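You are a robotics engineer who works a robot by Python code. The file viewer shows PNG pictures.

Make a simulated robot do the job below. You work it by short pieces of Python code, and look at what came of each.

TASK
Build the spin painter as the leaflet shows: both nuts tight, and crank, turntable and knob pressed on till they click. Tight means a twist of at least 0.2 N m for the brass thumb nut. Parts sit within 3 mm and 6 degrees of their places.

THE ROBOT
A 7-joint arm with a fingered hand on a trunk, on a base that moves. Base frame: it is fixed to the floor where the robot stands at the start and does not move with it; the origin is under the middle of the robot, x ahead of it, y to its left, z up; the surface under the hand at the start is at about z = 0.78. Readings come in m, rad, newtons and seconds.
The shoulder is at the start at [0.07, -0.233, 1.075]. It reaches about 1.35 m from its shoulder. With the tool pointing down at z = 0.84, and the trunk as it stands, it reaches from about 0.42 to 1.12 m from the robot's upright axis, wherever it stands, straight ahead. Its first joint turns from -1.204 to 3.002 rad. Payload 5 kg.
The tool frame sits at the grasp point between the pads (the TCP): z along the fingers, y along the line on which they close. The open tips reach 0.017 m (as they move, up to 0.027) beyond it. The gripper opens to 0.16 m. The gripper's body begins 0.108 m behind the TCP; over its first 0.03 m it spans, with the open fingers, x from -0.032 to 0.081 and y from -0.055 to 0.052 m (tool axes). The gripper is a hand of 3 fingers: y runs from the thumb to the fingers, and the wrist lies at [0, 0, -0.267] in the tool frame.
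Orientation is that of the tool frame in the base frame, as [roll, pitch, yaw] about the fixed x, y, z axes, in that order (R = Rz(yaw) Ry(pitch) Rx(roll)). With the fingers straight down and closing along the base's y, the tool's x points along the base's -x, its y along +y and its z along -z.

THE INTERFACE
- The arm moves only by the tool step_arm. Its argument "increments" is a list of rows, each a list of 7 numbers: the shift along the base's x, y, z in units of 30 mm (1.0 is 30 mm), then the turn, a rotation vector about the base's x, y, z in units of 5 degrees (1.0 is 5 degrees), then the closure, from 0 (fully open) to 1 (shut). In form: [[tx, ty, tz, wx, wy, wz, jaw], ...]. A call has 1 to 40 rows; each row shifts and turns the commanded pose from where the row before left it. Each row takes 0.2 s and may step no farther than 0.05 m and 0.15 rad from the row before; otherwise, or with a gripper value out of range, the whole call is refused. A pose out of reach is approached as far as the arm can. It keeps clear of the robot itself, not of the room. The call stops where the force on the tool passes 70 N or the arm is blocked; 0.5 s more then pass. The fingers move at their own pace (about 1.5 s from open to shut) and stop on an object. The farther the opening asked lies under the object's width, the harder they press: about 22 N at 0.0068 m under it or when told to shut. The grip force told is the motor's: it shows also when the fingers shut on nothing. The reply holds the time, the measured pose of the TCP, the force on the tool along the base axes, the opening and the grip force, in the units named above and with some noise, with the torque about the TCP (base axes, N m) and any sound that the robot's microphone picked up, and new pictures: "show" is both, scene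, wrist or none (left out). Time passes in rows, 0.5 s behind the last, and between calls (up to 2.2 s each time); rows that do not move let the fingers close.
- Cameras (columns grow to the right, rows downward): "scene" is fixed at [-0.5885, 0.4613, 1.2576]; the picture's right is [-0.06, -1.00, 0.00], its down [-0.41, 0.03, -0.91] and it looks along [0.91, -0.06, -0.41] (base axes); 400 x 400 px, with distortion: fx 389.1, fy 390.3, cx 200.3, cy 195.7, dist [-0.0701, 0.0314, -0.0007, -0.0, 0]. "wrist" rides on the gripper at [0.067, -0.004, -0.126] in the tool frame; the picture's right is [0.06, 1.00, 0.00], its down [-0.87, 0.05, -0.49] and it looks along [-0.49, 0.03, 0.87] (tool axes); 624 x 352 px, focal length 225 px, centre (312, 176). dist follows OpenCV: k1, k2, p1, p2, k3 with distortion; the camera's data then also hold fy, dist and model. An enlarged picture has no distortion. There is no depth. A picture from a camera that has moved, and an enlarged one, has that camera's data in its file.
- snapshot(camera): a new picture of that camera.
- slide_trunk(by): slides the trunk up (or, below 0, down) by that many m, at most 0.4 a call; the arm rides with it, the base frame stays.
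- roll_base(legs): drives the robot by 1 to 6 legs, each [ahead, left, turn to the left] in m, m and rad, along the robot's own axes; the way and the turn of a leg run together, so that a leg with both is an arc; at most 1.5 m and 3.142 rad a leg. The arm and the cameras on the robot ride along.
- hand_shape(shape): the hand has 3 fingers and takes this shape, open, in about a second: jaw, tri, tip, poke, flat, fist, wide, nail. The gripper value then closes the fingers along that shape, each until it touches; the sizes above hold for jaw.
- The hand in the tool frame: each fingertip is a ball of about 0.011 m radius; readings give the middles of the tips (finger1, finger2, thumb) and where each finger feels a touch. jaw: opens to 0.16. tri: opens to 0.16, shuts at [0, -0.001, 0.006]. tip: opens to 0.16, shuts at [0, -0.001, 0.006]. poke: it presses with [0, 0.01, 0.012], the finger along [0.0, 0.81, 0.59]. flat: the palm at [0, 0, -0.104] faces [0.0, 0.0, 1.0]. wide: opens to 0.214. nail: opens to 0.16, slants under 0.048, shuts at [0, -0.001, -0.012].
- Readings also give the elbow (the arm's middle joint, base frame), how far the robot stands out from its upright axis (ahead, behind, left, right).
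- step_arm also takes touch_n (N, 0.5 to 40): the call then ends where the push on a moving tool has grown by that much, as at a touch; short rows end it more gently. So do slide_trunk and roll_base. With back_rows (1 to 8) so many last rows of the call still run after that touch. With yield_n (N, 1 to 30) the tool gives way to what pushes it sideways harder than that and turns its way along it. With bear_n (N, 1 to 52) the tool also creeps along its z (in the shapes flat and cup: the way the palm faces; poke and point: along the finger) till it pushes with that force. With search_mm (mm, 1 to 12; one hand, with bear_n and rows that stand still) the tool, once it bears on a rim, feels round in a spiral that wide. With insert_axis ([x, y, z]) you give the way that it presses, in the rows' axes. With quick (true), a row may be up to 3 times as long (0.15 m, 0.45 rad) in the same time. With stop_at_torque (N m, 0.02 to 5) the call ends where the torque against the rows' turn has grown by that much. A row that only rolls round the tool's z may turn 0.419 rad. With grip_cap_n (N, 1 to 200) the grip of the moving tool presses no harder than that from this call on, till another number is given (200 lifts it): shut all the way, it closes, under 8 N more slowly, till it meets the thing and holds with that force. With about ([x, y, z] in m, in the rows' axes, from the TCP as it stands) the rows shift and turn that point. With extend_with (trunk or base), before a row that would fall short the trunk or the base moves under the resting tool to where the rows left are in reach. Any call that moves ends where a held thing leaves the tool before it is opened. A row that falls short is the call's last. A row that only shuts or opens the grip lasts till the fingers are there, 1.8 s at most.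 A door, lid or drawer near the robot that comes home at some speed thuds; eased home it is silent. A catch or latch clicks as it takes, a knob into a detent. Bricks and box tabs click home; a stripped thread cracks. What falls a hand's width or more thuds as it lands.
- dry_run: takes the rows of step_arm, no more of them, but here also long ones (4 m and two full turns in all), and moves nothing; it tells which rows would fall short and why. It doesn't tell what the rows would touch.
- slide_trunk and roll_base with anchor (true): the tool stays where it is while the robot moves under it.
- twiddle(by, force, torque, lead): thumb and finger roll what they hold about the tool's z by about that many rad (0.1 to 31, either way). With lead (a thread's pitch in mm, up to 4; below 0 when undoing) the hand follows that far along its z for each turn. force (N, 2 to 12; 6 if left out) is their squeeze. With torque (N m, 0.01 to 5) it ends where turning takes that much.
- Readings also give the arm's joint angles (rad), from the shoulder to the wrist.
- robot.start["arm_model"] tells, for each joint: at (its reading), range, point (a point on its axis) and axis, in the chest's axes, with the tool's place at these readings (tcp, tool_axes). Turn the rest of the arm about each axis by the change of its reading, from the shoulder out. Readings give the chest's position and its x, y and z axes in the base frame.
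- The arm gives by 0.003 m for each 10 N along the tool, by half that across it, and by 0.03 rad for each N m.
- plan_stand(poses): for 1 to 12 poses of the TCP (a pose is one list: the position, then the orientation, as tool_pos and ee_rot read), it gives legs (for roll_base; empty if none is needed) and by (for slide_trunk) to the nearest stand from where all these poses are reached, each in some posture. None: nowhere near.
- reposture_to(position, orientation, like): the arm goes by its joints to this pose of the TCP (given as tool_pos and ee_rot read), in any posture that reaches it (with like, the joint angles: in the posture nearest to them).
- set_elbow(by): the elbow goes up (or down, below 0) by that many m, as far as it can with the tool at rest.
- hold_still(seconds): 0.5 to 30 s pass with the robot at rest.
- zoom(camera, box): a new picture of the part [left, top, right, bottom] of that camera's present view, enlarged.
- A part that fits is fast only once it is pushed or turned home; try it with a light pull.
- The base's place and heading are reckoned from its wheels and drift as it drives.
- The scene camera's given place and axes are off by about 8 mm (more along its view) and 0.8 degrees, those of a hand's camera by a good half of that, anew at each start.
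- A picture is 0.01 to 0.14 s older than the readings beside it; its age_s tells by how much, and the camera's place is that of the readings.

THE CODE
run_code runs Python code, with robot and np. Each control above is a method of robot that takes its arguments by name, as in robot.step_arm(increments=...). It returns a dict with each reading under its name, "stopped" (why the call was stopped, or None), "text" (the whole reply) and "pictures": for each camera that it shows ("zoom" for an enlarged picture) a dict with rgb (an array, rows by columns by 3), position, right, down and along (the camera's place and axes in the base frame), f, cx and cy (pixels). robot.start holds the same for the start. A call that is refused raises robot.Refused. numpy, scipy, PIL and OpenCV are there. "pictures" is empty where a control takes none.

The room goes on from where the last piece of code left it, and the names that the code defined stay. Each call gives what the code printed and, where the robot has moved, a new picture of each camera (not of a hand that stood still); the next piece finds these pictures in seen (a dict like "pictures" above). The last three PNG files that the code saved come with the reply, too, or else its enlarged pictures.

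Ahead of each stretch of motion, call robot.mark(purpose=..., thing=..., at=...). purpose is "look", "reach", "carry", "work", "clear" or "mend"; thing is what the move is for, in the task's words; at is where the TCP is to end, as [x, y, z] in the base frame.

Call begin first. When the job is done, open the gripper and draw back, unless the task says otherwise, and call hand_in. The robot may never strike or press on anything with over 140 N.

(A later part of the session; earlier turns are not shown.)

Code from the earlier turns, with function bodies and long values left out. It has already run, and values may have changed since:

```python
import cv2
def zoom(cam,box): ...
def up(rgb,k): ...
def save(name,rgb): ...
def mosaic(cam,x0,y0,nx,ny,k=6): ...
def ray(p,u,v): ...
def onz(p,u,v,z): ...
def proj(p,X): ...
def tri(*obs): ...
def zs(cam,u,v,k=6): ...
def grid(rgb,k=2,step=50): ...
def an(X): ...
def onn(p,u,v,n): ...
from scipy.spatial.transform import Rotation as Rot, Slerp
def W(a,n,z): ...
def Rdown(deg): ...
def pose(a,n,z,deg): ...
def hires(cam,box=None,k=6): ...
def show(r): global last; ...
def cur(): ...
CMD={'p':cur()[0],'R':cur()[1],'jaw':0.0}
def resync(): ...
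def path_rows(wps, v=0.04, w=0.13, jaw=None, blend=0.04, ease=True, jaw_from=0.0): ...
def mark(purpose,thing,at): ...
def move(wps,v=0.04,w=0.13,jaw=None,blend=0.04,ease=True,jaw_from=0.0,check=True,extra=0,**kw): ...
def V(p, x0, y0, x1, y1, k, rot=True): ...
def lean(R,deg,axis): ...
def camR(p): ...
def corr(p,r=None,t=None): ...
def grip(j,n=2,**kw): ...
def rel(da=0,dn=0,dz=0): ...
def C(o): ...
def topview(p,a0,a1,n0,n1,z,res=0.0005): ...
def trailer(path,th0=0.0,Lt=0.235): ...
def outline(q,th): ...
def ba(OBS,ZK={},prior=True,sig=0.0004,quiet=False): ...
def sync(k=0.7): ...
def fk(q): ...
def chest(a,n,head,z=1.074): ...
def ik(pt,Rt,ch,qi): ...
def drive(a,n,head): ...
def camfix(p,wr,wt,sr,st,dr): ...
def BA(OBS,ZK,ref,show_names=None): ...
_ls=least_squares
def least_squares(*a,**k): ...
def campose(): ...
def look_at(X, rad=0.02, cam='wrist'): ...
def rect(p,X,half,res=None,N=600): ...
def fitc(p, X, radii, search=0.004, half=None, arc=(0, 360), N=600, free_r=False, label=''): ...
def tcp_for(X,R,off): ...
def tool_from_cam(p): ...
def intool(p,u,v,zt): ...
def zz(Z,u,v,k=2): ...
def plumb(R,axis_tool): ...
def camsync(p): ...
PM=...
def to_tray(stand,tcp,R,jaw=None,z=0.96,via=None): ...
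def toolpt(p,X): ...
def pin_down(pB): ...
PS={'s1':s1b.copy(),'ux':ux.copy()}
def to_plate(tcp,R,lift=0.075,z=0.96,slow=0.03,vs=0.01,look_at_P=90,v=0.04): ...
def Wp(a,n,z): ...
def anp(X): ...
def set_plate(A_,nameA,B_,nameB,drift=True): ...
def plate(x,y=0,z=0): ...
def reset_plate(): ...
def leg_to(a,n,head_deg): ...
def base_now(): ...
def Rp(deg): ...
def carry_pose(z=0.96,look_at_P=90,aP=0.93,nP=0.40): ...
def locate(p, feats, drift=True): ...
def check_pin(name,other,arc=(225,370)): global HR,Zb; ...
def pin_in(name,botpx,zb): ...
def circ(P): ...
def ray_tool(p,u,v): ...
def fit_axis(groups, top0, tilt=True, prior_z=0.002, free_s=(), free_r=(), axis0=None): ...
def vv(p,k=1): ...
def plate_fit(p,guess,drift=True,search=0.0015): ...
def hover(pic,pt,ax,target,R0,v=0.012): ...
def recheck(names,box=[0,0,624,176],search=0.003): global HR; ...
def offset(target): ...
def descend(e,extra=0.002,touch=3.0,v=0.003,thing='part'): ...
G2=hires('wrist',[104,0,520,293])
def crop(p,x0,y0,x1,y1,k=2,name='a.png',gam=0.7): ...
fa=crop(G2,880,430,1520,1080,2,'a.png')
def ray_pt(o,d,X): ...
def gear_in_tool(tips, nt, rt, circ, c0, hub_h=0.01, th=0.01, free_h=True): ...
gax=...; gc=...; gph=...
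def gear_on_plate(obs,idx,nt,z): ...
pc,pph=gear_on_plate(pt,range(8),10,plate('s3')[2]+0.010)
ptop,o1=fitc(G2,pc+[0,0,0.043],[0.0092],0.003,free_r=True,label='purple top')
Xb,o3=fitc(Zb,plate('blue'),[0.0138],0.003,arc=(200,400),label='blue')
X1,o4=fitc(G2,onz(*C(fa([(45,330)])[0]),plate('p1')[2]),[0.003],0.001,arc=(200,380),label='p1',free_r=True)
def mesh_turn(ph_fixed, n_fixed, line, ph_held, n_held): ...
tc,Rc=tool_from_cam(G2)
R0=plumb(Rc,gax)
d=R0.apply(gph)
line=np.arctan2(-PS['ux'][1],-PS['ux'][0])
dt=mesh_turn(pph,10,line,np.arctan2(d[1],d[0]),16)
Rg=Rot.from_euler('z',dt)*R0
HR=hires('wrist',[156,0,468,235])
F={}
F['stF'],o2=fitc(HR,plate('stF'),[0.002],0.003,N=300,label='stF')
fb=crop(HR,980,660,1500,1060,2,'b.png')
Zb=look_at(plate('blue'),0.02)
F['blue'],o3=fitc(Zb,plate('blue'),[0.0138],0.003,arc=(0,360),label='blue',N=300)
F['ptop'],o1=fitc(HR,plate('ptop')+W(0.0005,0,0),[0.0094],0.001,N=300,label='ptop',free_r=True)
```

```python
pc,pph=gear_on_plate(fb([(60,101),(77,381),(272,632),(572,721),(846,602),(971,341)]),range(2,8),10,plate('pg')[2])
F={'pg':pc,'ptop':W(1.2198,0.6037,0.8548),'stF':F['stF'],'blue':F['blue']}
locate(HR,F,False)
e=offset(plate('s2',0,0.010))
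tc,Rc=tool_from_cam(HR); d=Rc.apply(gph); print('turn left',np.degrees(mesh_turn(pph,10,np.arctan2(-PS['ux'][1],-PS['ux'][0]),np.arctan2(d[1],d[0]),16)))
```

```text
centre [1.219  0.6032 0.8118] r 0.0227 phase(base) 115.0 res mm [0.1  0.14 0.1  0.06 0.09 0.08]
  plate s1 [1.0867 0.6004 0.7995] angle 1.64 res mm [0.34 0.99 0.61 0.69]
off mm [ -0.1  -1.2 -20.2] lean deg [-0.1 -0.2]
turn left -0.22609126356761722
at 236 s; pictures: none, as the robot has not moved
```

```python
e=e+W(0,0.0002,0)
r=descend(e,extra=0.002,touch=3.0,v=0.003,thing='green gear')
H2=hires('wrist',[208,41,416,217]); save('a.png',H2['rgb'][::-1,::-1])
```

```text
t 238.4 stop: stopped in row 8: the force on the tool changed by as much as was asked; the commanded pose now lies on the row's line, as far along as the tool got | tcp(a,n,z) [1.1705 0.605  0.8109] z-axis [-0.06  -0.033 -0.998] look 134.0 | F [-0.2 -1.6  0.2] T [-0.03  0.03  0.  ] w 0.0099 g 5.0
   q [2.082, 0.59, -2.276, 1.484, -1.204, 0.513, -0.257] elbow [1.25 0.19 1.29]
   >> touch: [[0.0085, 0.0071, -0.0084], [-0.0099, 0.0077, -0.0066], [0.0011, -0.0089, -0.0111]] | joints allow a turn about the tool's z of: [3.316, -2.793] | stopped in row 8: the force on the tool changed by as much as was asked; the commanded pose now lies on the row's line, as far along as the tool got
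   err mm [1.1 0.3 4.1] deg 0.24
   went down mm 18.1 of 20.2
at 238 s; pictures: scene, wrist, a.png
```

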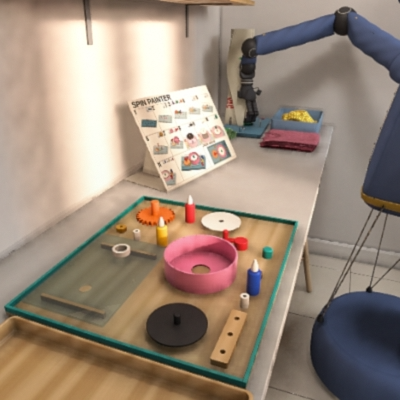

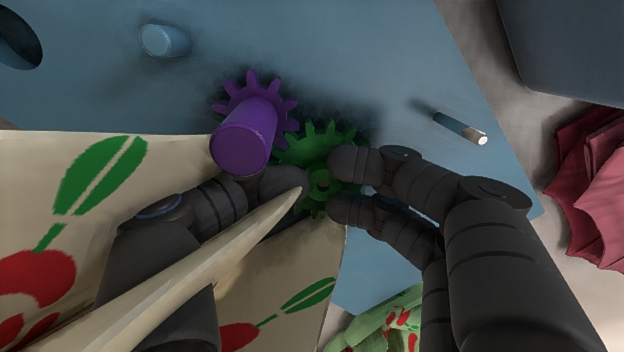

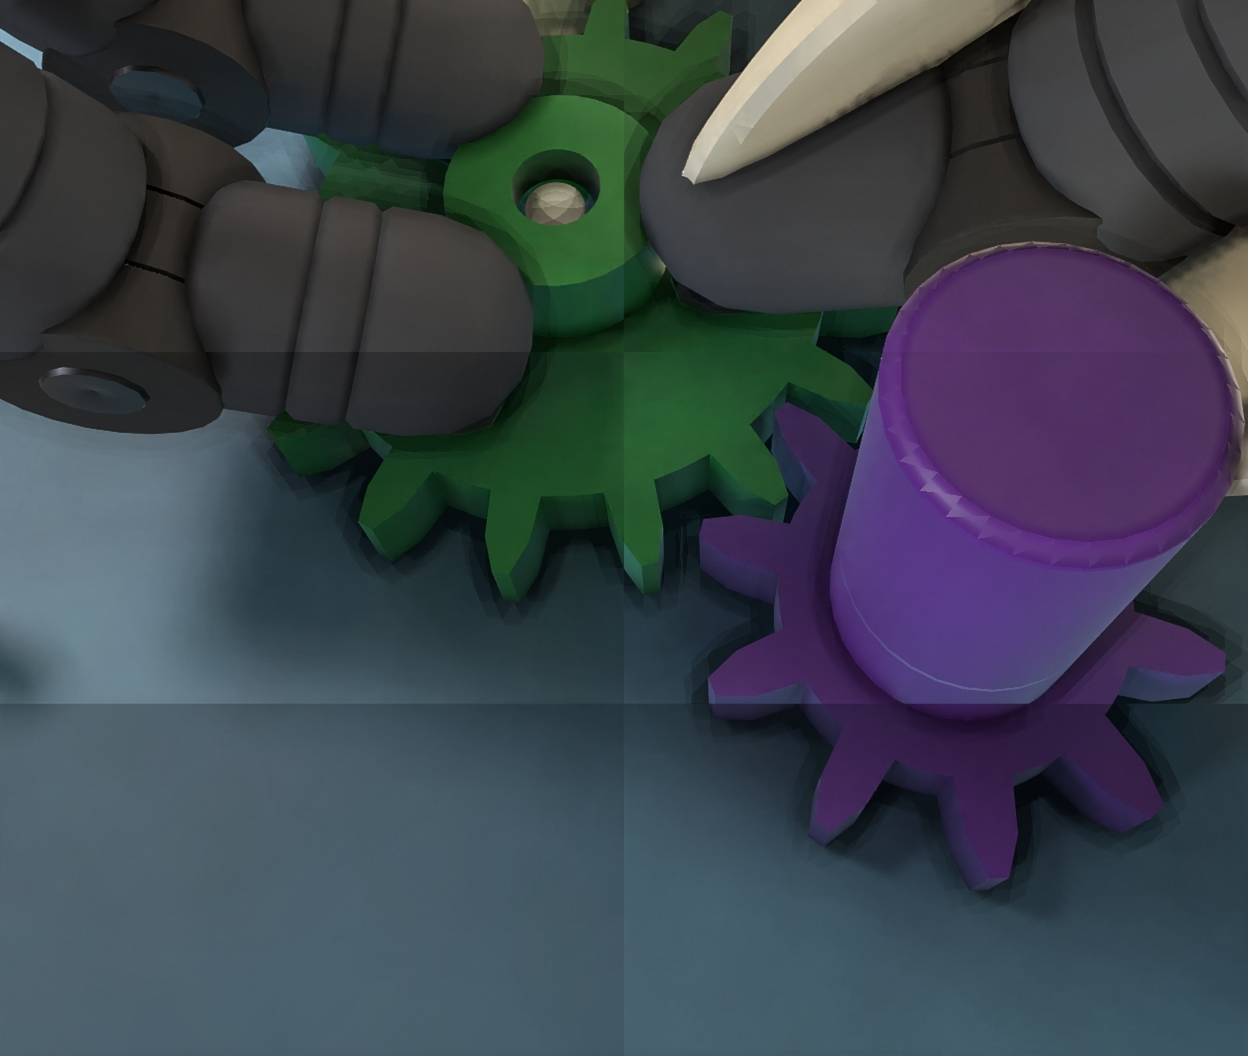

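```python
resync(); mark('clear','green gear',rel(0,0,0.06))
grip(0.80,1)
cp,cR=carry_pose(0.96,100)
r=move([(rel(0,0,0.065),None),(cp,cR)],blend=0.05,v=0.04)
OR_=Wp(0.096,0.611,0.835)
mark('reach','orange gear',OR_)
show(robot.hand_shape(shape='tip')); CMD['jaw']=0.0
drive(0.30,-0.17,105)
Ro=Rp(100); tg=OR_+np.array([0,0,0.035])
p=CMD['p'].copy(); mid=np.r_[p[:2]+(tg[:2]-p[:2])*0.8,0.925]
r=move([(mid,Ro),(tg,Ro)],blend=0.06,extra=1,jaw=0.68)
O1=hires('wrist',[208,41,416,217]); save('a.png',O1['rgb'][::-1,::-1])
```

```text
t 240.1 stop: None | tcp(a,n,z) [1.1715 0.6048 0.8103] z-axis [-0.059 -0.032 -0.998] look 134.0 | F [0.1 0.5 3.7] T [ 0.06 -0.06  0.06] w 0.033 g 0.0
   q [2.082, 0.592, -2.278, 1.484, -1.204, 0.511, -0.257] elbow [1.25 0.19 1.29]
   >> mean force: [-0.15, 0.03, 0.98] | touch: [-, -, [0.0031, -0.029, -0.0018]] | joints allow a turn about the tool's z of: [3.316, -2.793]
t 243.8 stop: None | tcp(a,n,z) [0.9528 0.3621 0.9599] z-axis [ 0.001  0.001 -1.   ] look 97.1 | F [0.1 0.4 0.7] T [-0.01  0.    0.  ] w 0.0313 g 0.0
   q [2.45, 0.689, -2.082, 2.253, -1.23, 0.559, 1.049] elbow [1.25 0.06 1.41]
   >> joints allow a turn about the tool's z of: [1.92, -4.014]
   err mm [-0.   0.8 -0.1] deg 0.17
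t 244.7 stop: None | tcp(a,n,z) [0.9524 0.3621 0.9596] z-axis [ 0.001  0.001 -1.   ] look 97.1 | F [-0.4  0.4  0.3] T [ 0.03 -0.01  0.01] w 0.1564 g 0.0
   q [2.449, 0.689, -2.082, 2.255, -1.23, 0.559, 1.051] elbow [1.26 0.06 1.41]
t 247.1 stop: None | tcp(a,n,z) [0.3523 0.4203 0.959 ] z-axis [ 0.002 -0.002 -1.   ] look 128.0 | F [-0.   0.5 -0.2] T [ 0.02 -0.04  0.04] w 0.1594 g 0.1
   q [2.449, 0.688, -2.084, 2.253, -1.232, 0.56, 1.049] elbow [0.76 0.32 1.41]
   base [ 0.2976 -0.1731] 102.9
t 249.9 stop: None | tcp(a,n,z) [0.1245 0.6145 0.8691] z-axis [ 0.     0.002 -1.   ] look 97.7 | F [0.5 0.2 0.2] T [-0.02 -0.01  0.  ] w 0.0521 g 0.0
   q [2.129, 0.251, -2.107, 1.614, -1.168, 0.517, 1.414] elbow [0.51 0.44 1.35]
   >> joints allow a turn about the tool's z of: [1.571, -4.538]
   err mm [-0.1  0.8 -0.9] deg 0.16
at 250 s; pictures: scene, wrist, a.png
```

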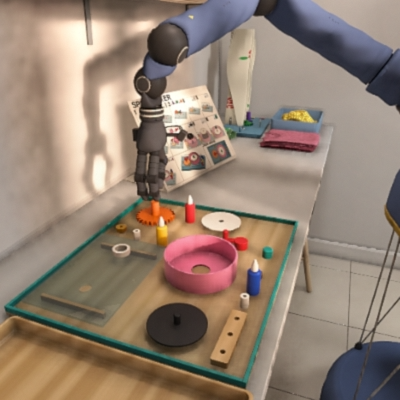

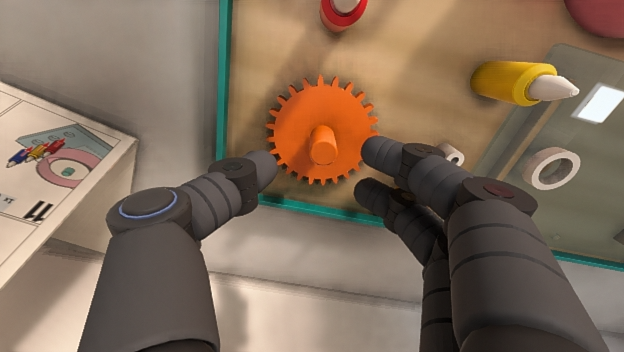

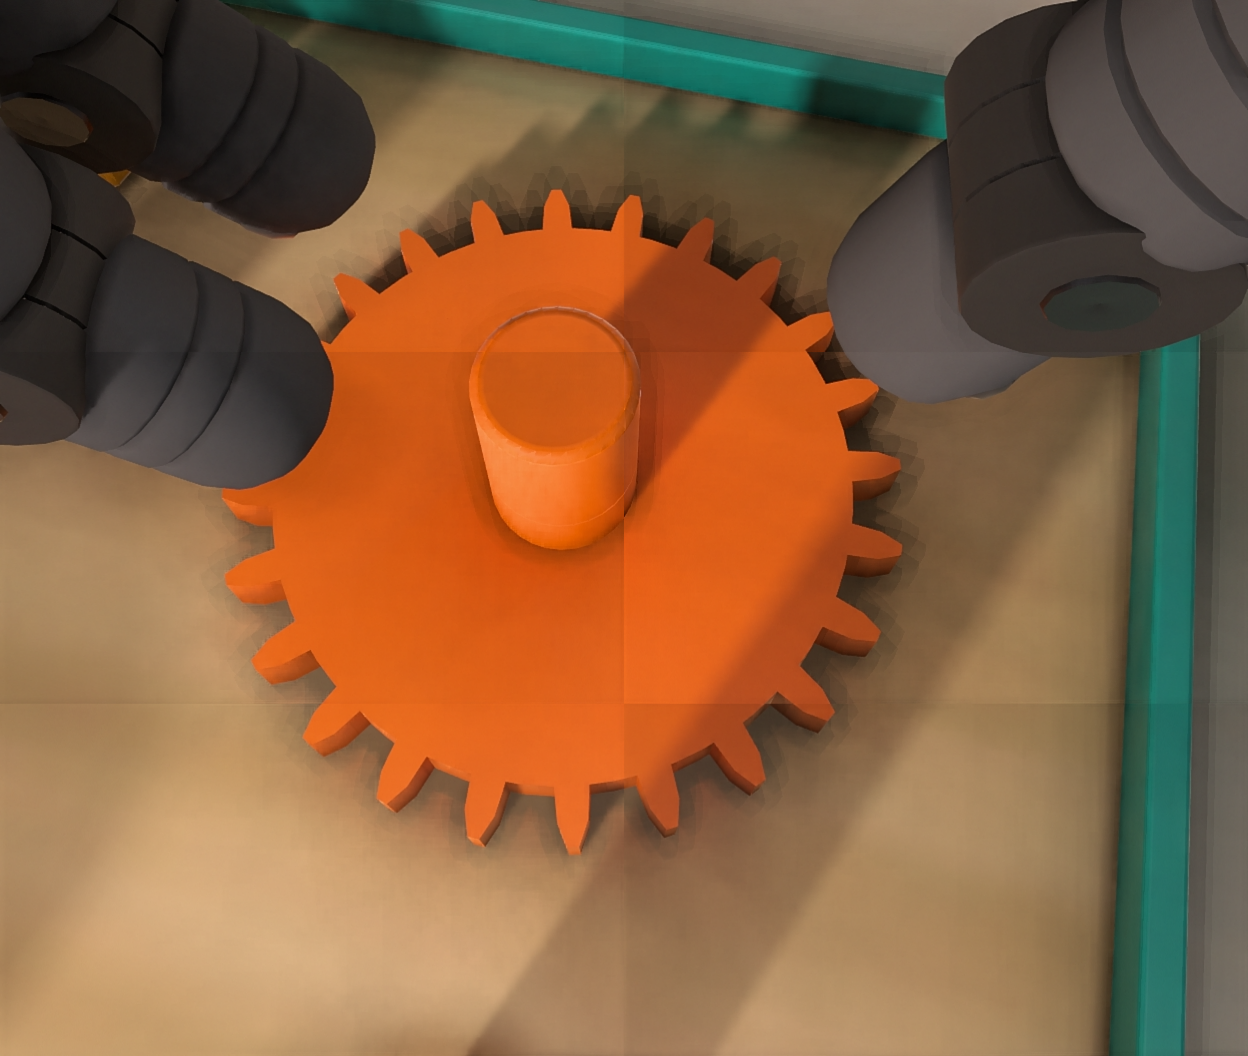

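```python
f=vv(O1)
tips=[(574,850),(670,829),(757,782),(829,717),(878,637),(901,548),(900,464),(876,383),(777,261),(710,220),(636,197),(557,190),(478,202),(405,232),(337,277),(226,579),(255,664),(308,742),(382,802),(474,841)]
idx=[0,1,2,3,4,5,6,7,9,10,11,12,13,14,15,19,20,21,22,23]
for z in (0.796,0.798,0.800): oc,oph=gear_on_plate(f(tips),idx,24,z)
top=f([(555,307),(470,385),(641,390),(490,337),(620,335),(556,456),(492,432),(620,436)])
for z in (0.828,0.832,0.836):
    P=np.array([onz(*C(o),z) for o in top]); s=_ls(lambda x:np.hypot(P[:,0]-x[0],P[:,1]-x[1])-x[2],[P[:,0].mean(),P[:,1].mean(),0.011],x_scale=0.001); print(z,an(np.r_[s.x[:2],z]),s.x[2])
print(an(OR_))
save('a.png',up(zs('scene',243,120,6)['rgb'],2))
```

```text
centre [0.1197 0.6152 0.796 ] r 0.0514 phase(base) -100.7 res mm [0.37 0.34 0.52 0.33 0.14 0.34 0.08 0.34 0.13 0.12 0.21 0.27 0.15 0.22 0.06 0.1  0.25 0.3  0.17 0.43]
  centre [0.1199 0.6145 0.798 ] r 0.0509 phase(base) -100.7 res mm [0.37 0.33 0.51 0.33 0.14 0.33 0.08 0.34 0.13 0.12 0.21 0.27 0.15 0.22 0.06 0.1  0.25 0.29 0.17 0.43]
  centre [0.1201 0.6138 0.8   ] r 0.0503 phase(base) -100.7 res mm [0.36 0.33 0.51 0.32 0.14 0.33 0.08 0.34 0.13 0.11 0.21 0.26 0.15 0.22 0.06 0.1  0.25 0.29 0.17 0.42]
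0.828 [0.1192 0.6171 0.828 ] 0.011015080922568758
0.832 [0.1198 0.6154 0.832 ] 0.010745404907033991
0.836 [0.1203 0.6137 0.836 ] 0.010475728891498042
[0.1246 0.6137 0.835 ]
at 250 s; pictures: a.png
```

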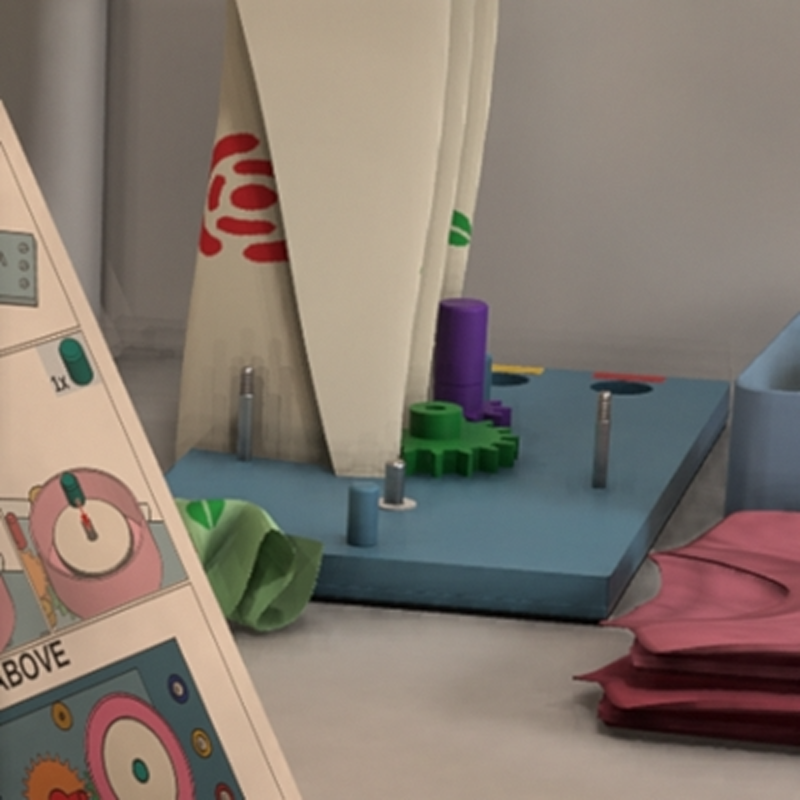

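```python
CMD['p'],CMD['R']=tool_from_cam(O1)
hubtop=W(0.1199,0.6149,0.833)
tg=tcp_for(hubtop,Ro,[0,0.0035,-0.006]); mark('reach','orange gear',tg)
r=move([(tg+[0,0,0.025],Ro),(tg,Ro)],v=0.015,blend=0.02,jaw=0.76)
grip(1.0,2,grip_cap_n=12)
O2=hires('wrist',[208,41,416,217]); save('a.png',O2['rgb'][::-1,::-1])
```

```text
t 251.5 stop: None | tcp(a,n,z) [0.1238 0.6163 0.8291] z-axis [ 0.001  0.    -1.   ] look 98.2 | F [0.3 0.6 0.9] T [-0.05 -0.02  0.04] w 0.0394 g 0.0
   q [2.077, 0.251, -2.112, 1.62, -1.145, 0.464, 1.417] elbow [0.51 0.45 1.32]
   >> joints allow a turn about the tool's z of: [1.571, -4.538]
   err mm [0.4 0.9 2.1] deg 0.41
t 254.0 stop: None | tcp(a,n,z) [0.1233 0.6148 0.829 ] z-axis [ 0.001  0.    -1.   ] look 98.2 | F [ 0.3  0.3 -0.5] T [-0.01 -0.05  0.03] w 0.0118 g 9.1
   q [2.077, 0.25, -2.11, 1.618, -1.145, 0.464, 1.419] elbow [0.51 0.45 1.32]
   >> mean force: [-0.22, 0.09, 0.08] | touch: [[0.0085, 0.0111, 0.0064], [-0.0079, 0.0099, 0.0066], [0.0011, -0.0083, 0.0034]] | joints allow a turn about the tool's z of: [1.571, -4.538]
at 254 s; pictures: scene, wrist, a.png
```

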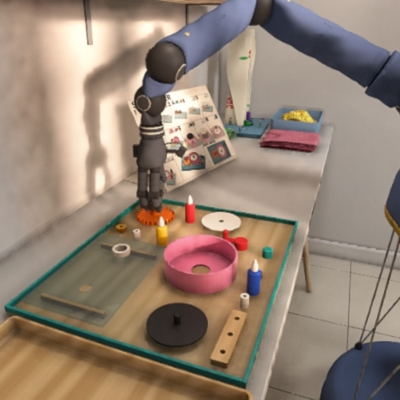

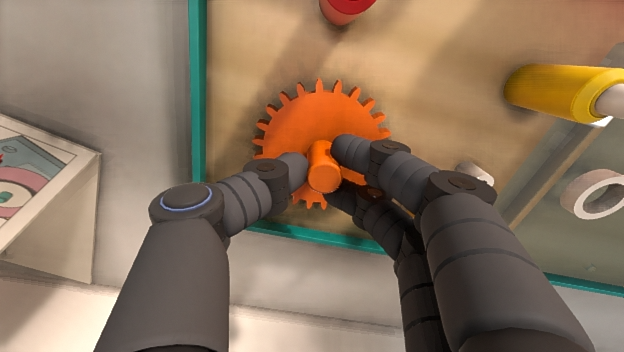

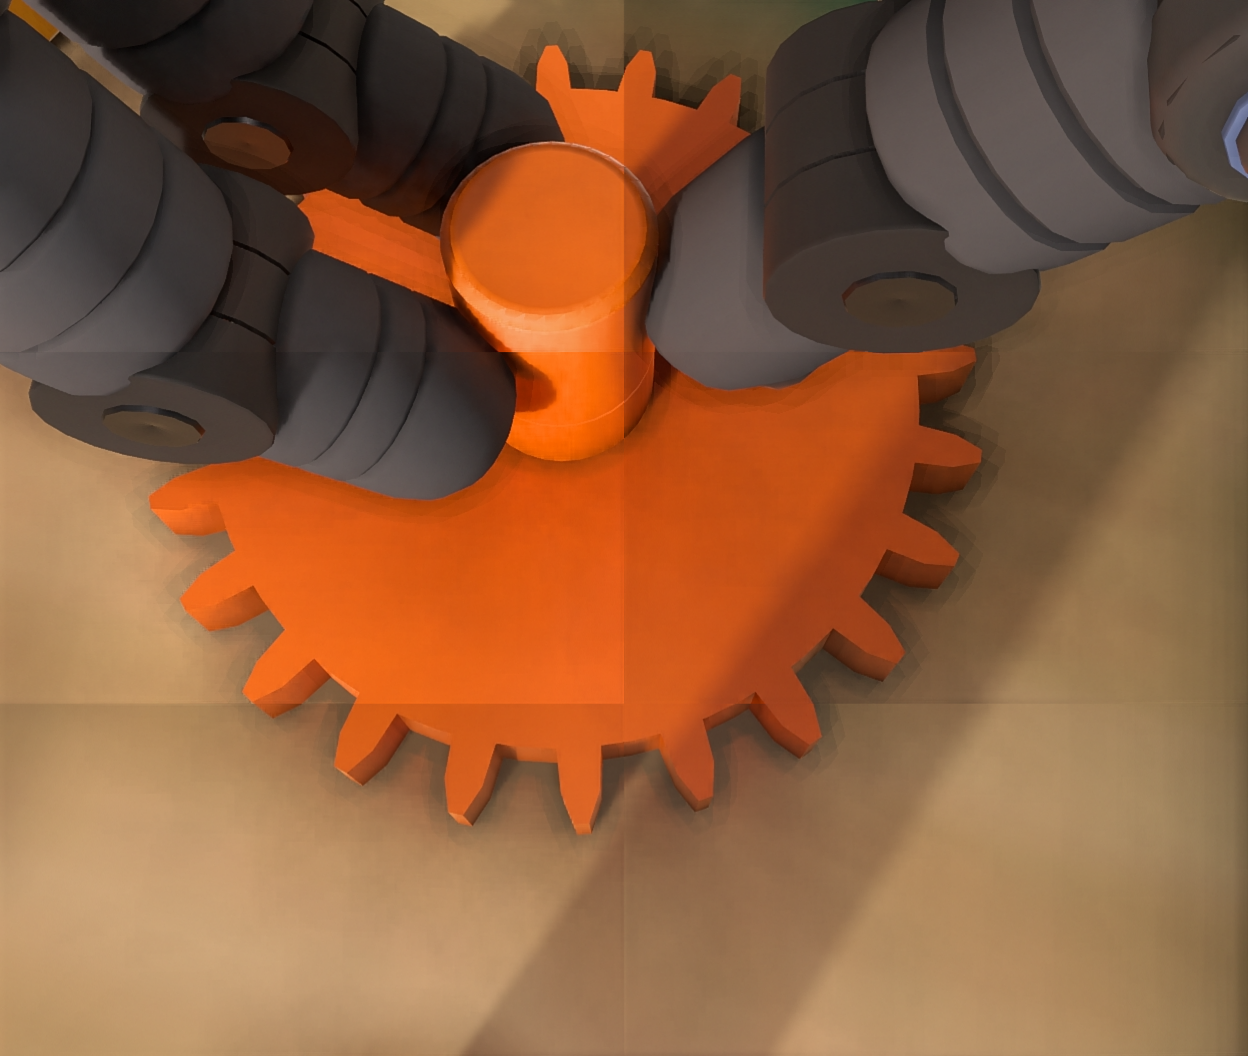

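```python
reset_plate(); Ro2=Rp(120)
tg=tcp_for(plate('s1',0,0.038),Ro2,[0,0.0035,0.041])
mark('carry','orange gear',plate('s1',0,0.041))
r=to_plate(tg,Ro2,lift=0.095,slow=0.02,look_at_P=100)
O3=hires('wrist',[156,0,468,235]); save('a.png',cv2.resize(O3['rgb'][::-1,::-1],None,fx=0.66,fy=0.66,interpolation=cv2.INTER_AREA))
```

```text
t 254.9 stop: None | tcp(a,n,z) [0.1232 0.6151 0.8485] z-axis [ 0.001  0.    -1.   ] look 98.2 | F [ 0.2  0.1 -0.9] T [-0.01  0.02  0.  ] w 0.0118 g 12.1
   q [2.107, 0.248, -2.112, 1.614, -1.152, 0.494, 1.414] elbow [0.51 0.44 1.34]
   >> touch: [[0.0096, 0.0104, 0.0057], [-0.0082, 0.0103, 0.006], [0.0017, -0.007, 0.0037]] | joints allow a turn about the tool's z of: [1.571, -4.538]
   err mm [-0.1  0.1  0.1] deg 0.12
t 257.6 stop: None | tcp(a,n,z) [0.3555 0.4235 0.9597] z-axis [ 0.001  0.002 -1.   ] look 127.7 | F [ 0.2 -0.  -0.6] T [-0.02  0.01 -0.02] w 0.01 g 12.1
   q [2.456, 0.691, -2.093, 2.251, -1.225, 0.557, 1.045] elbow [0.77 0.32 1.41]
   >> touch: [[0.01, 0.0118, 0.0059], [-0.0073, 0.0087, 0.0062], [0.001, -0.0075, 0.0052]] | joints allow a turn about the tool's z of: [1.92, -4.014]
   err mm [-0.4  0.  -0.3] deg 0.19
t 260.0 stop: None | tcp(a,n,z) [0.9469 0.3699 0.9617] z-axis [ 0.001 -0.001 -1.   ] look 97.6 | F [-0.7 -0.2 -0.3] T [-0.02 -0.03  0.01] w 0.01 g 12.0
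   q [2.456, 0.688, -2.091, 2.251, -1.225, 0.56, 1.047] elbow [1.25 0.07 1.41]
   >> touch: [[0.0098, 0.0111, 0.0055], [-0.0077, 0.0087, 0.0058], [0.0002, -0.0079, 0.0046]]
   base [ 0.6013 -0.1161] 72.5
t 263.1 stop: None | tcp(a,n,z) [1.0929 0.6026 0.8776] z-axis [ 0.001 -0.001 -1.   ] look 117.8 | F [ 0.1  0.5 -0.7] T [-0.01 -0.03  0.04] w 0.0114 g 12.7
   q [2.197, 0.548, -2.257, 1.628, -1.213, 0.499, 0.199] elbow [1.22 0.19 1.34]
   >> touch: [[0.0095, 0.0097, 0.0062], [-0.0084, 0.0088, 0.006], [0.0007, -0.0084, 0.0044]] | joints allow a turn about the tool's z of: [2.793, -3.316]
   err mm [ 3.   0.1 -1.9] deg 0.07
at 263 s; pictures: scene, wrist, a.png
```

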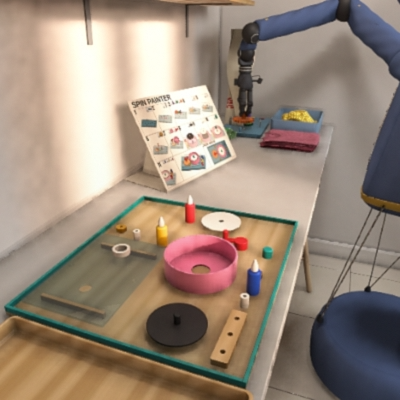

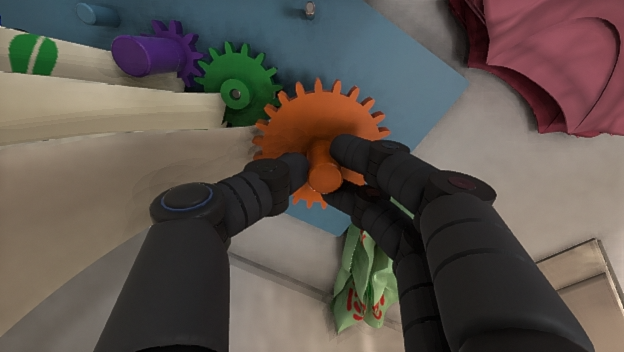

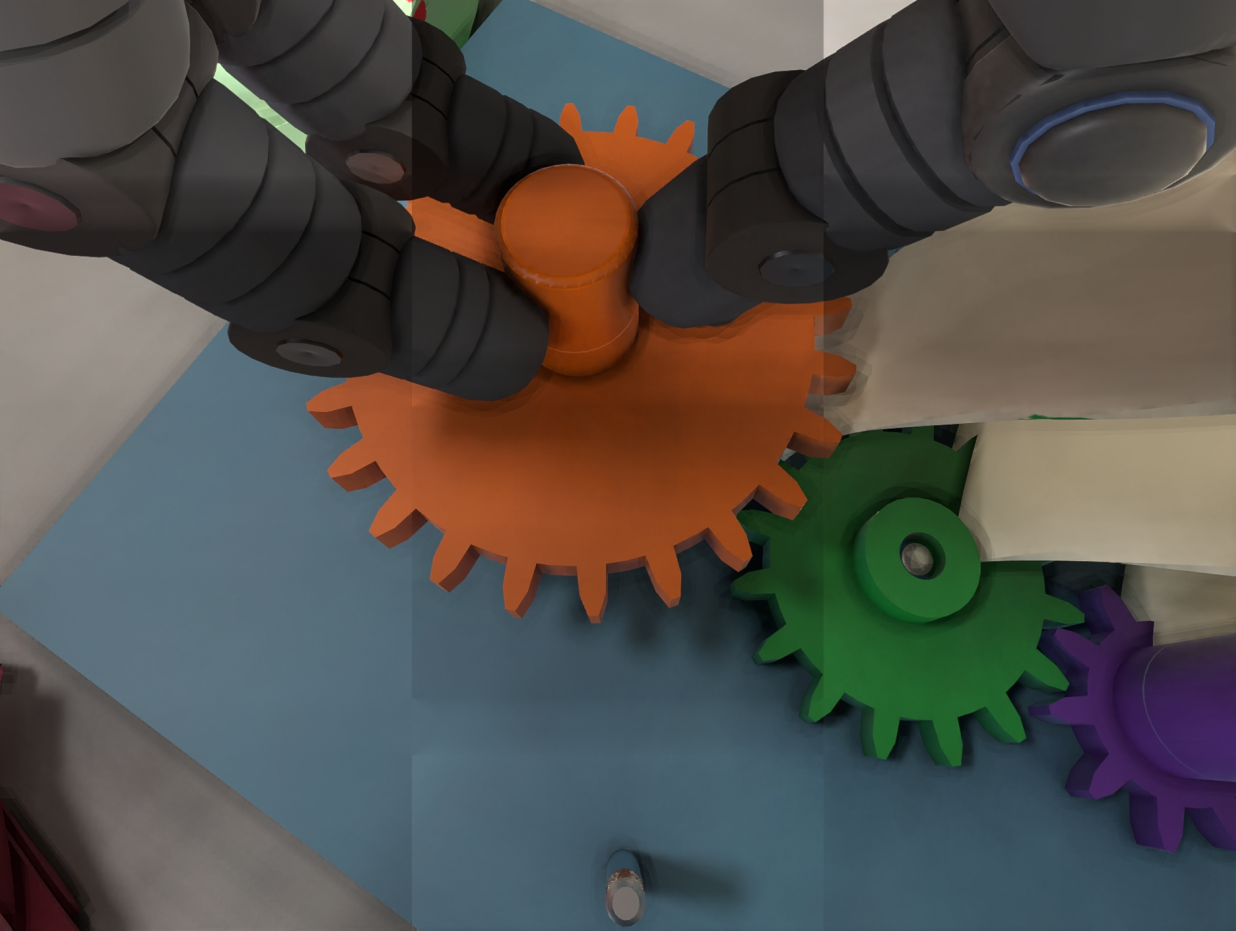

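```python
fa=crop(O3,440,130,1320,970,1.5,'a.png')
fb=crop(O3,1080,620,1700,1200,2,'b.png')
```

```text
at 263 s; pictures: a.png, b.png
```

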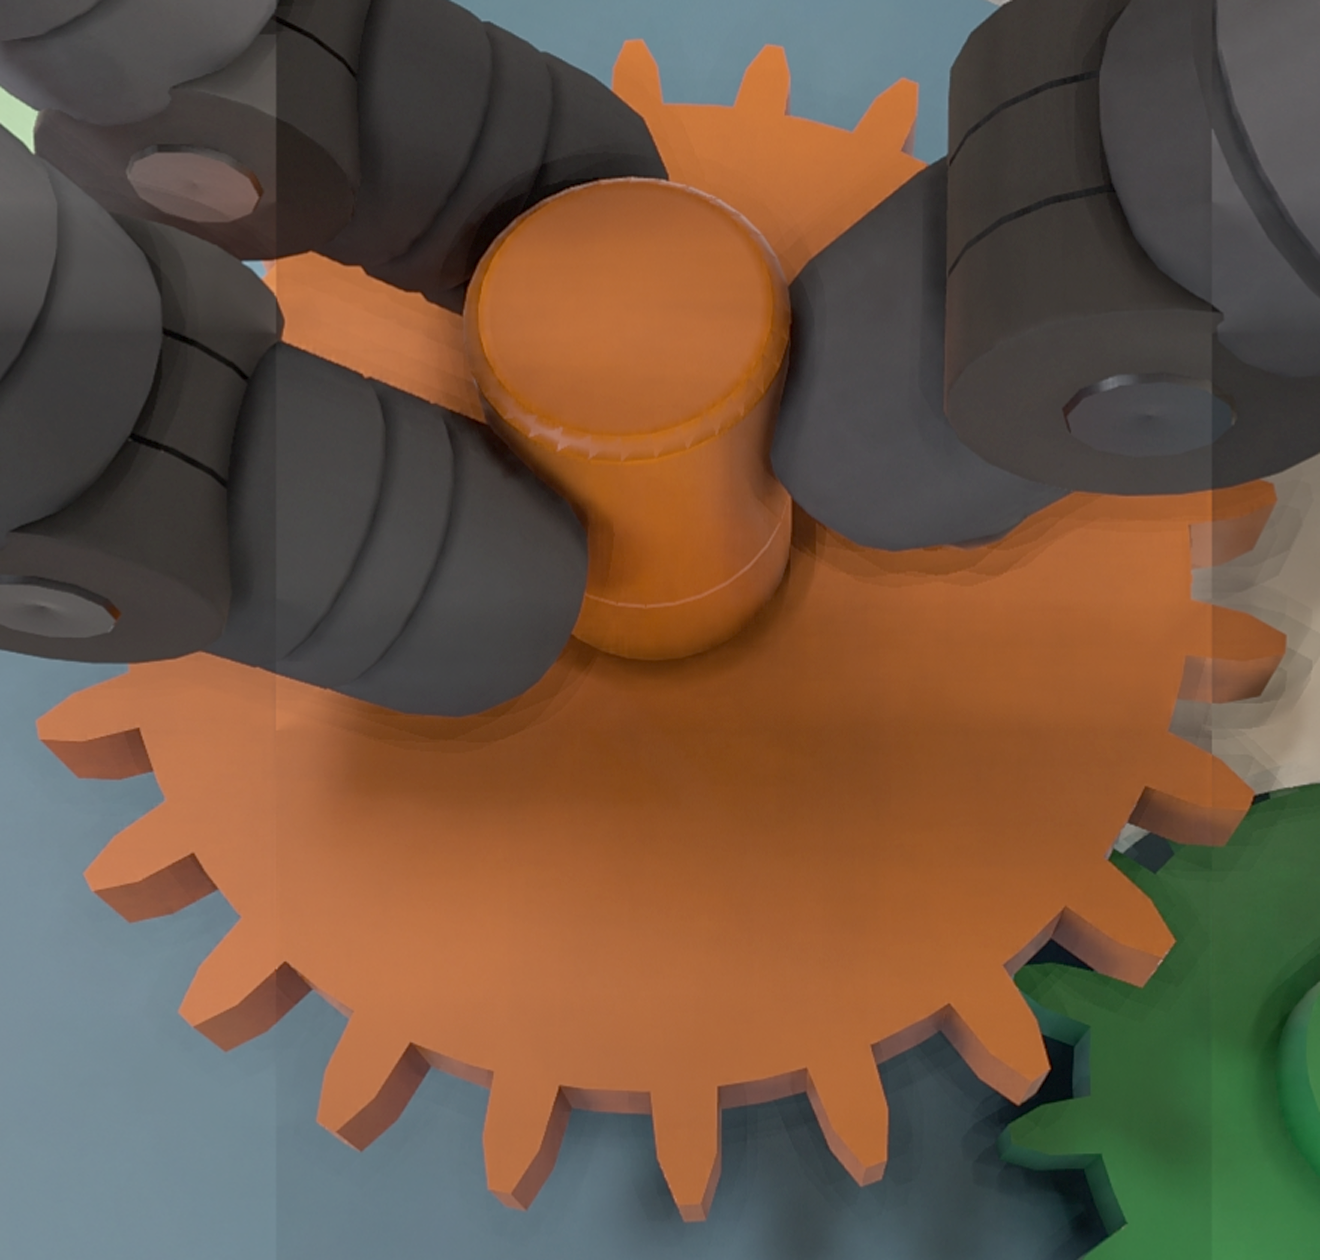

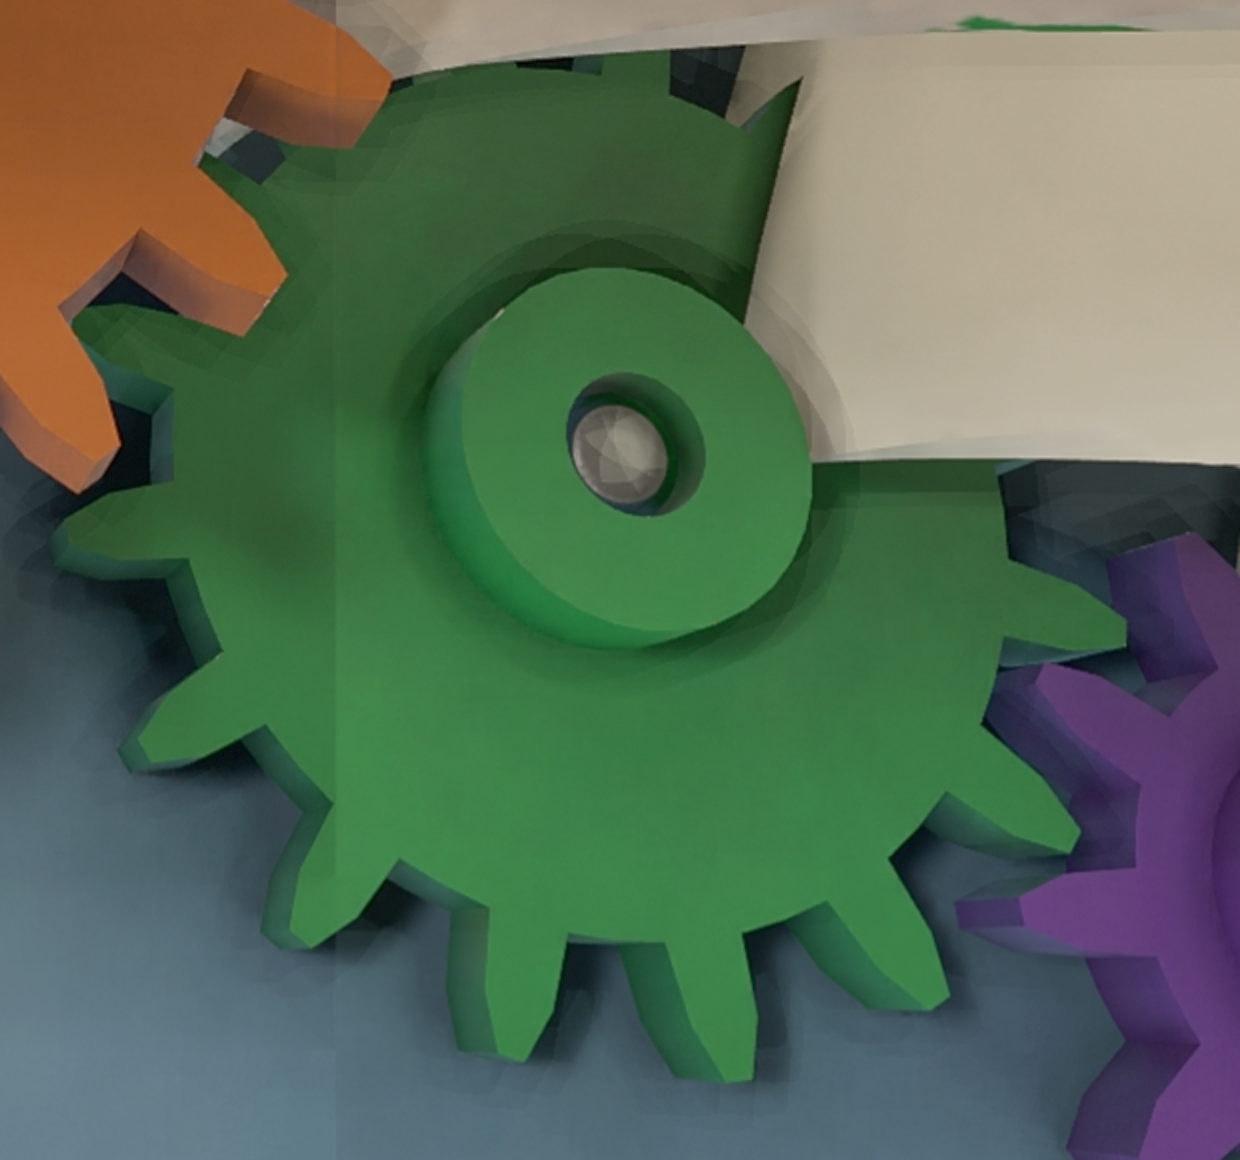

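```python
tp=fa([(38,729),(87,881),(186,1014),(325,1122),(501,1190),(692,1204),(872,1168),(1041,1070),(1169,948),(1250,801),(1286,642),(1275,491),(910,81),(773,46),(634,41)])
idx=[0,-1,-2,-3,-4,-5,-6,-7,-8,-9,-10,-11,-15,-16,-17]
top=fa([(480,320),(769,300),(625,190),(620,434),(520,232),(730,225),(520,400),(730,395)])
hb=fa([(600,649),(655,660),(720,643),(770,605)])
oc,oax,oph=gear_in_tool([(i,0,o) for i,o in zip(idx,tp)],24,0.051,[(0.0097,0.035,top),(0.011,0,hb)],np.array([0,0.003,0.031]),hub_h=0.035)
PM.update(gg=(0.08,0,0.010),gtop=(0.08,0,0.021))
gcn,gphase=gear_on_plate(fb([(70,531),(143,746),(300,940),(510,1058),(738,1080),(941,1002),(1076,841),(1126,634)]),range(8),16,plate('gg')[2])
F={'gg':gcn}
F['gtop'],o1=fitc(O3,onz(*C(fb([(636,445)])[0]),plate('gtop')[2]),[0.0043,0.011],0.001,N=300,label='gtop')
F['stF'],o2=fitc(O3,onz(*C(vv(O3,0.66)([(625,903)])[0]),plate('stF')[2]),[0.002],0.001,N=300,label='stF')
Zp=hires('wrist',[52,0,260,117.3]); F['ptop'],o3=fitc(Zp,onz(corr(Zp),(131-52)*6,54*6,plate('ptop')[2]),[0.0097],0.002,N=300,label='ptop')
save('a.png',np.hstack([o1,o2,o3]))
locate(O3,F)
```

```text
face mm [ 1.   3.7 29.8] +- [0.2 0.  0.4] tilt [ 0.2 -1.7] +- [0.1 0.1] phase 67.8 rt,h,th [51.2 36.2 10. ] rms 1.12
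  centre [1.1663 0.6011 0.8105] r 0.0349 phase(base) -167.2 res mm [0.18 0.18 0.16 0.1  0.08 0.09 0.1  0.04]
  fit gtop [1.1663 0.601  0.8215] off mm [-0.1  0.1] score 0.75 r x1.000
  fit stF [1.1442 0.5274 0.8375] off mm [0. 0.] score 0.48 r x1.000
  fit ptop [1.2196 0.6029 0.8535] off mm [0.5 2.1] score 0.59 r x1.000
  plate s1 [1.0869 0.5992 0.8003] angle 1.61 res mm [0.56 0.62 0.68 0.82]
at 263 s; pictures: a.png
```

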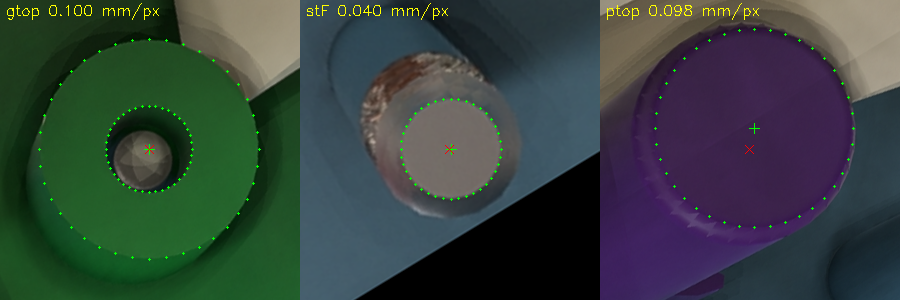

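```python
tc,Rc=tool_from_cam(O3); R0=plumb(Rc,oax); d=R0.apply(oph); line=np.arctan2(-PS['ux'][1],-PS['ux'][0])
dt=mesh_turn(gphase,16,line,np.arctan2(d[1],d[0]),24); print('turn deg',np.degrees(dt))
mark('carry','orange gear',plate('s1',0,0.040))
r=hover(O3,oc,oax,plate('s1',0,0.030)+W(-0.0003,-0.0003,0),Rot.from_euler('z',dt)*R0,v=0.010)
HR=hires('wrist',[156,0,468,235])
F={}
F['gtop'],o1=fitc(HR,plate('gtop'),[0.0043,0.011],0.003,N=300,label='gtop')
F['stF'],o2=fitc(HR,plate('stF'),[0.002],0.003,N=300,label='stF')
Zp=look_at(plate('ptop'),0.015); F['ptop'],o3=fitc(Zp,plate('ptop'),[0.0097],0.003,N=300,label='ptop')
save('a.png',np.hstack([o1,o2,o3])); save('b.png',cv2.resize(HR['rgb'][::-1,::-1],None,fx=0.66,fy=0.66,interpolation=cv2.INTER_AREA))
```

```text
turn deg -4.685444539784867
t 264.2 stop: None | tcp(a,n,z) [1.0884 0.6003 0.8624] z-axis [-0.028 -0.009 -1.   ] look 113.4 | F [-0.2  0.8 -0.8] T [0.   0.   0.01] w 0.0115 g 12.0
   q [2.168, 0.559, -2.241, 1.623, -1.21, 0.501, 0.272] elbow [1.23 0.2  1.33]
   >> touch: [[0.0088, 0.0097, 0.0053], [-0.0081, 0.0096, 0.0063], [0.0004, -0.0082, 0.0049]] | joints allow a turn about the tool's z of: [2.793, -3.316]
   err mm [-2.  -1.2  2.4] deg 0.36
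  fit gtop [1.1643 0.6001 0.8213] off mm [-2.5 -1.3] score 0.80 r x1.000
  fit stF [1.142  0.5281 0.8373] off mm [-1.9  1.3] score 0.43 r x1.000
  fit ptop [1.2177 0.6022 0.8533] off mm [-1.1 -0.7] score 0.55 r x1.000
at 264 s; pictures: scene, wrist, a.png, b.png
```

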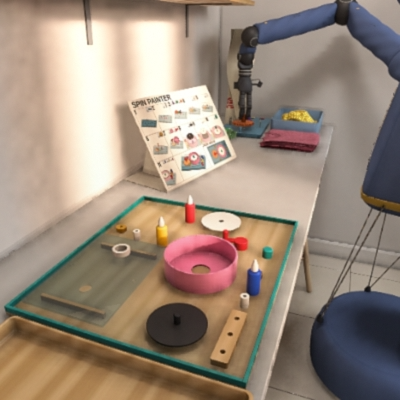

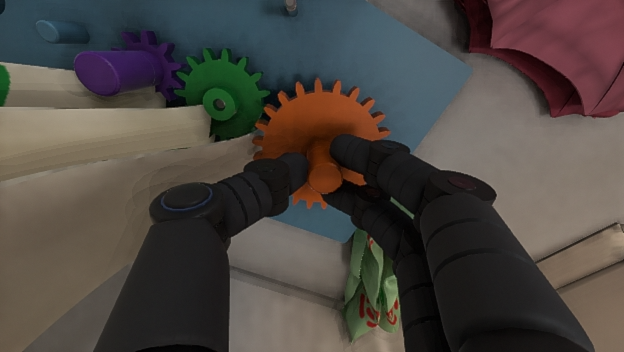

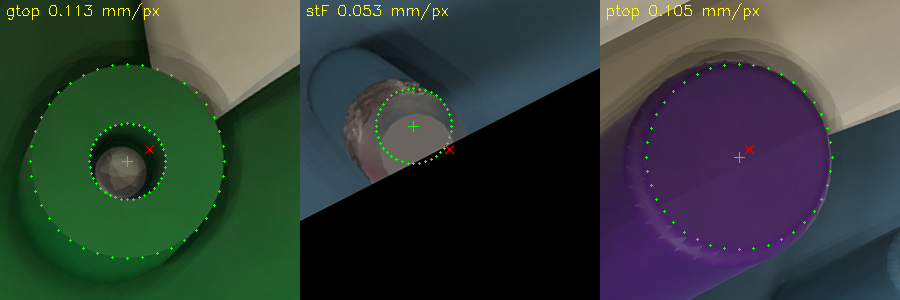

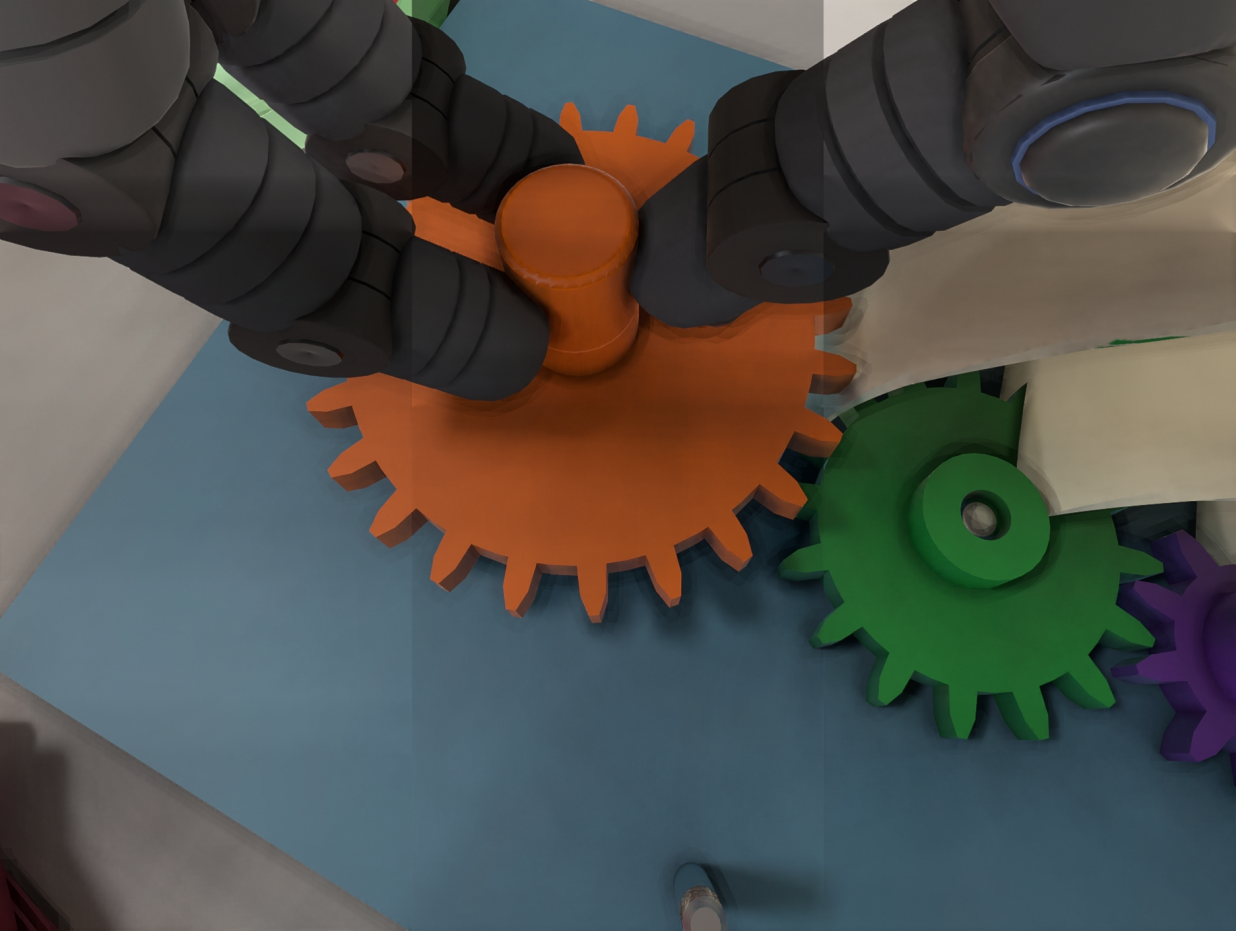

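```python
F['stF']=W(1.1422,0.5267,0.8373); locate(HR,F,False)
e=offset(plate('s1',0,0.010)+W(-0.0003,-0.0003,0))
p=CMD['p'].copy()
r=descend(e,extra=0.002,touch=3.0,v=0.003,thing='orange gear')
H2=hires('wrist',[156,41,364,217]); save('a.png',H2['rgb'][::-1,::-1])
```

```text
plate s1 [1.0852 0.5987 0.8   ] angle 1.48 res mm [0.9  0.51 0.63]
off mm [ -0.3   0.4 -20.5] lean deg [-0.  -0.1]
t 266.6 stop: stopped in row 8: the force on the tool changed by as much as was asked; the commanded pose now lies on the row's line, as far along as the tool got | tcp(a,n,z) [1.0887 0.6011 0.8402] z-axis [-0.029 -0.008 -1.   ] look 113.4 | F [0.  1.1 0.3] T [0.03 0.03 0.  ] w 0.0117 g 12.1
   q [2.14, 0.565, -2.239, 1.63, -1.194, 0.473, 0.281] elbow [1.23 0.2  1.32]
   >> touch: [[0.0091, 0.0094, 0.0061], [-0.0082, 0.0088, 0.0057], [0.0007, -0.0084, 0.0041]] | joints allow a turn about the tool's z of: [2.793, -3.316] | stopped in row 8: the force on the tool changed by as much as was asked; the commanded pose now lies on the row's line, as far along as the tool got
   err mm [0.1 0.  2.5] deg 0.14
   went down mm 20.1 of 20.5
at 267 s; pictures: scene, wrist, a.png
```

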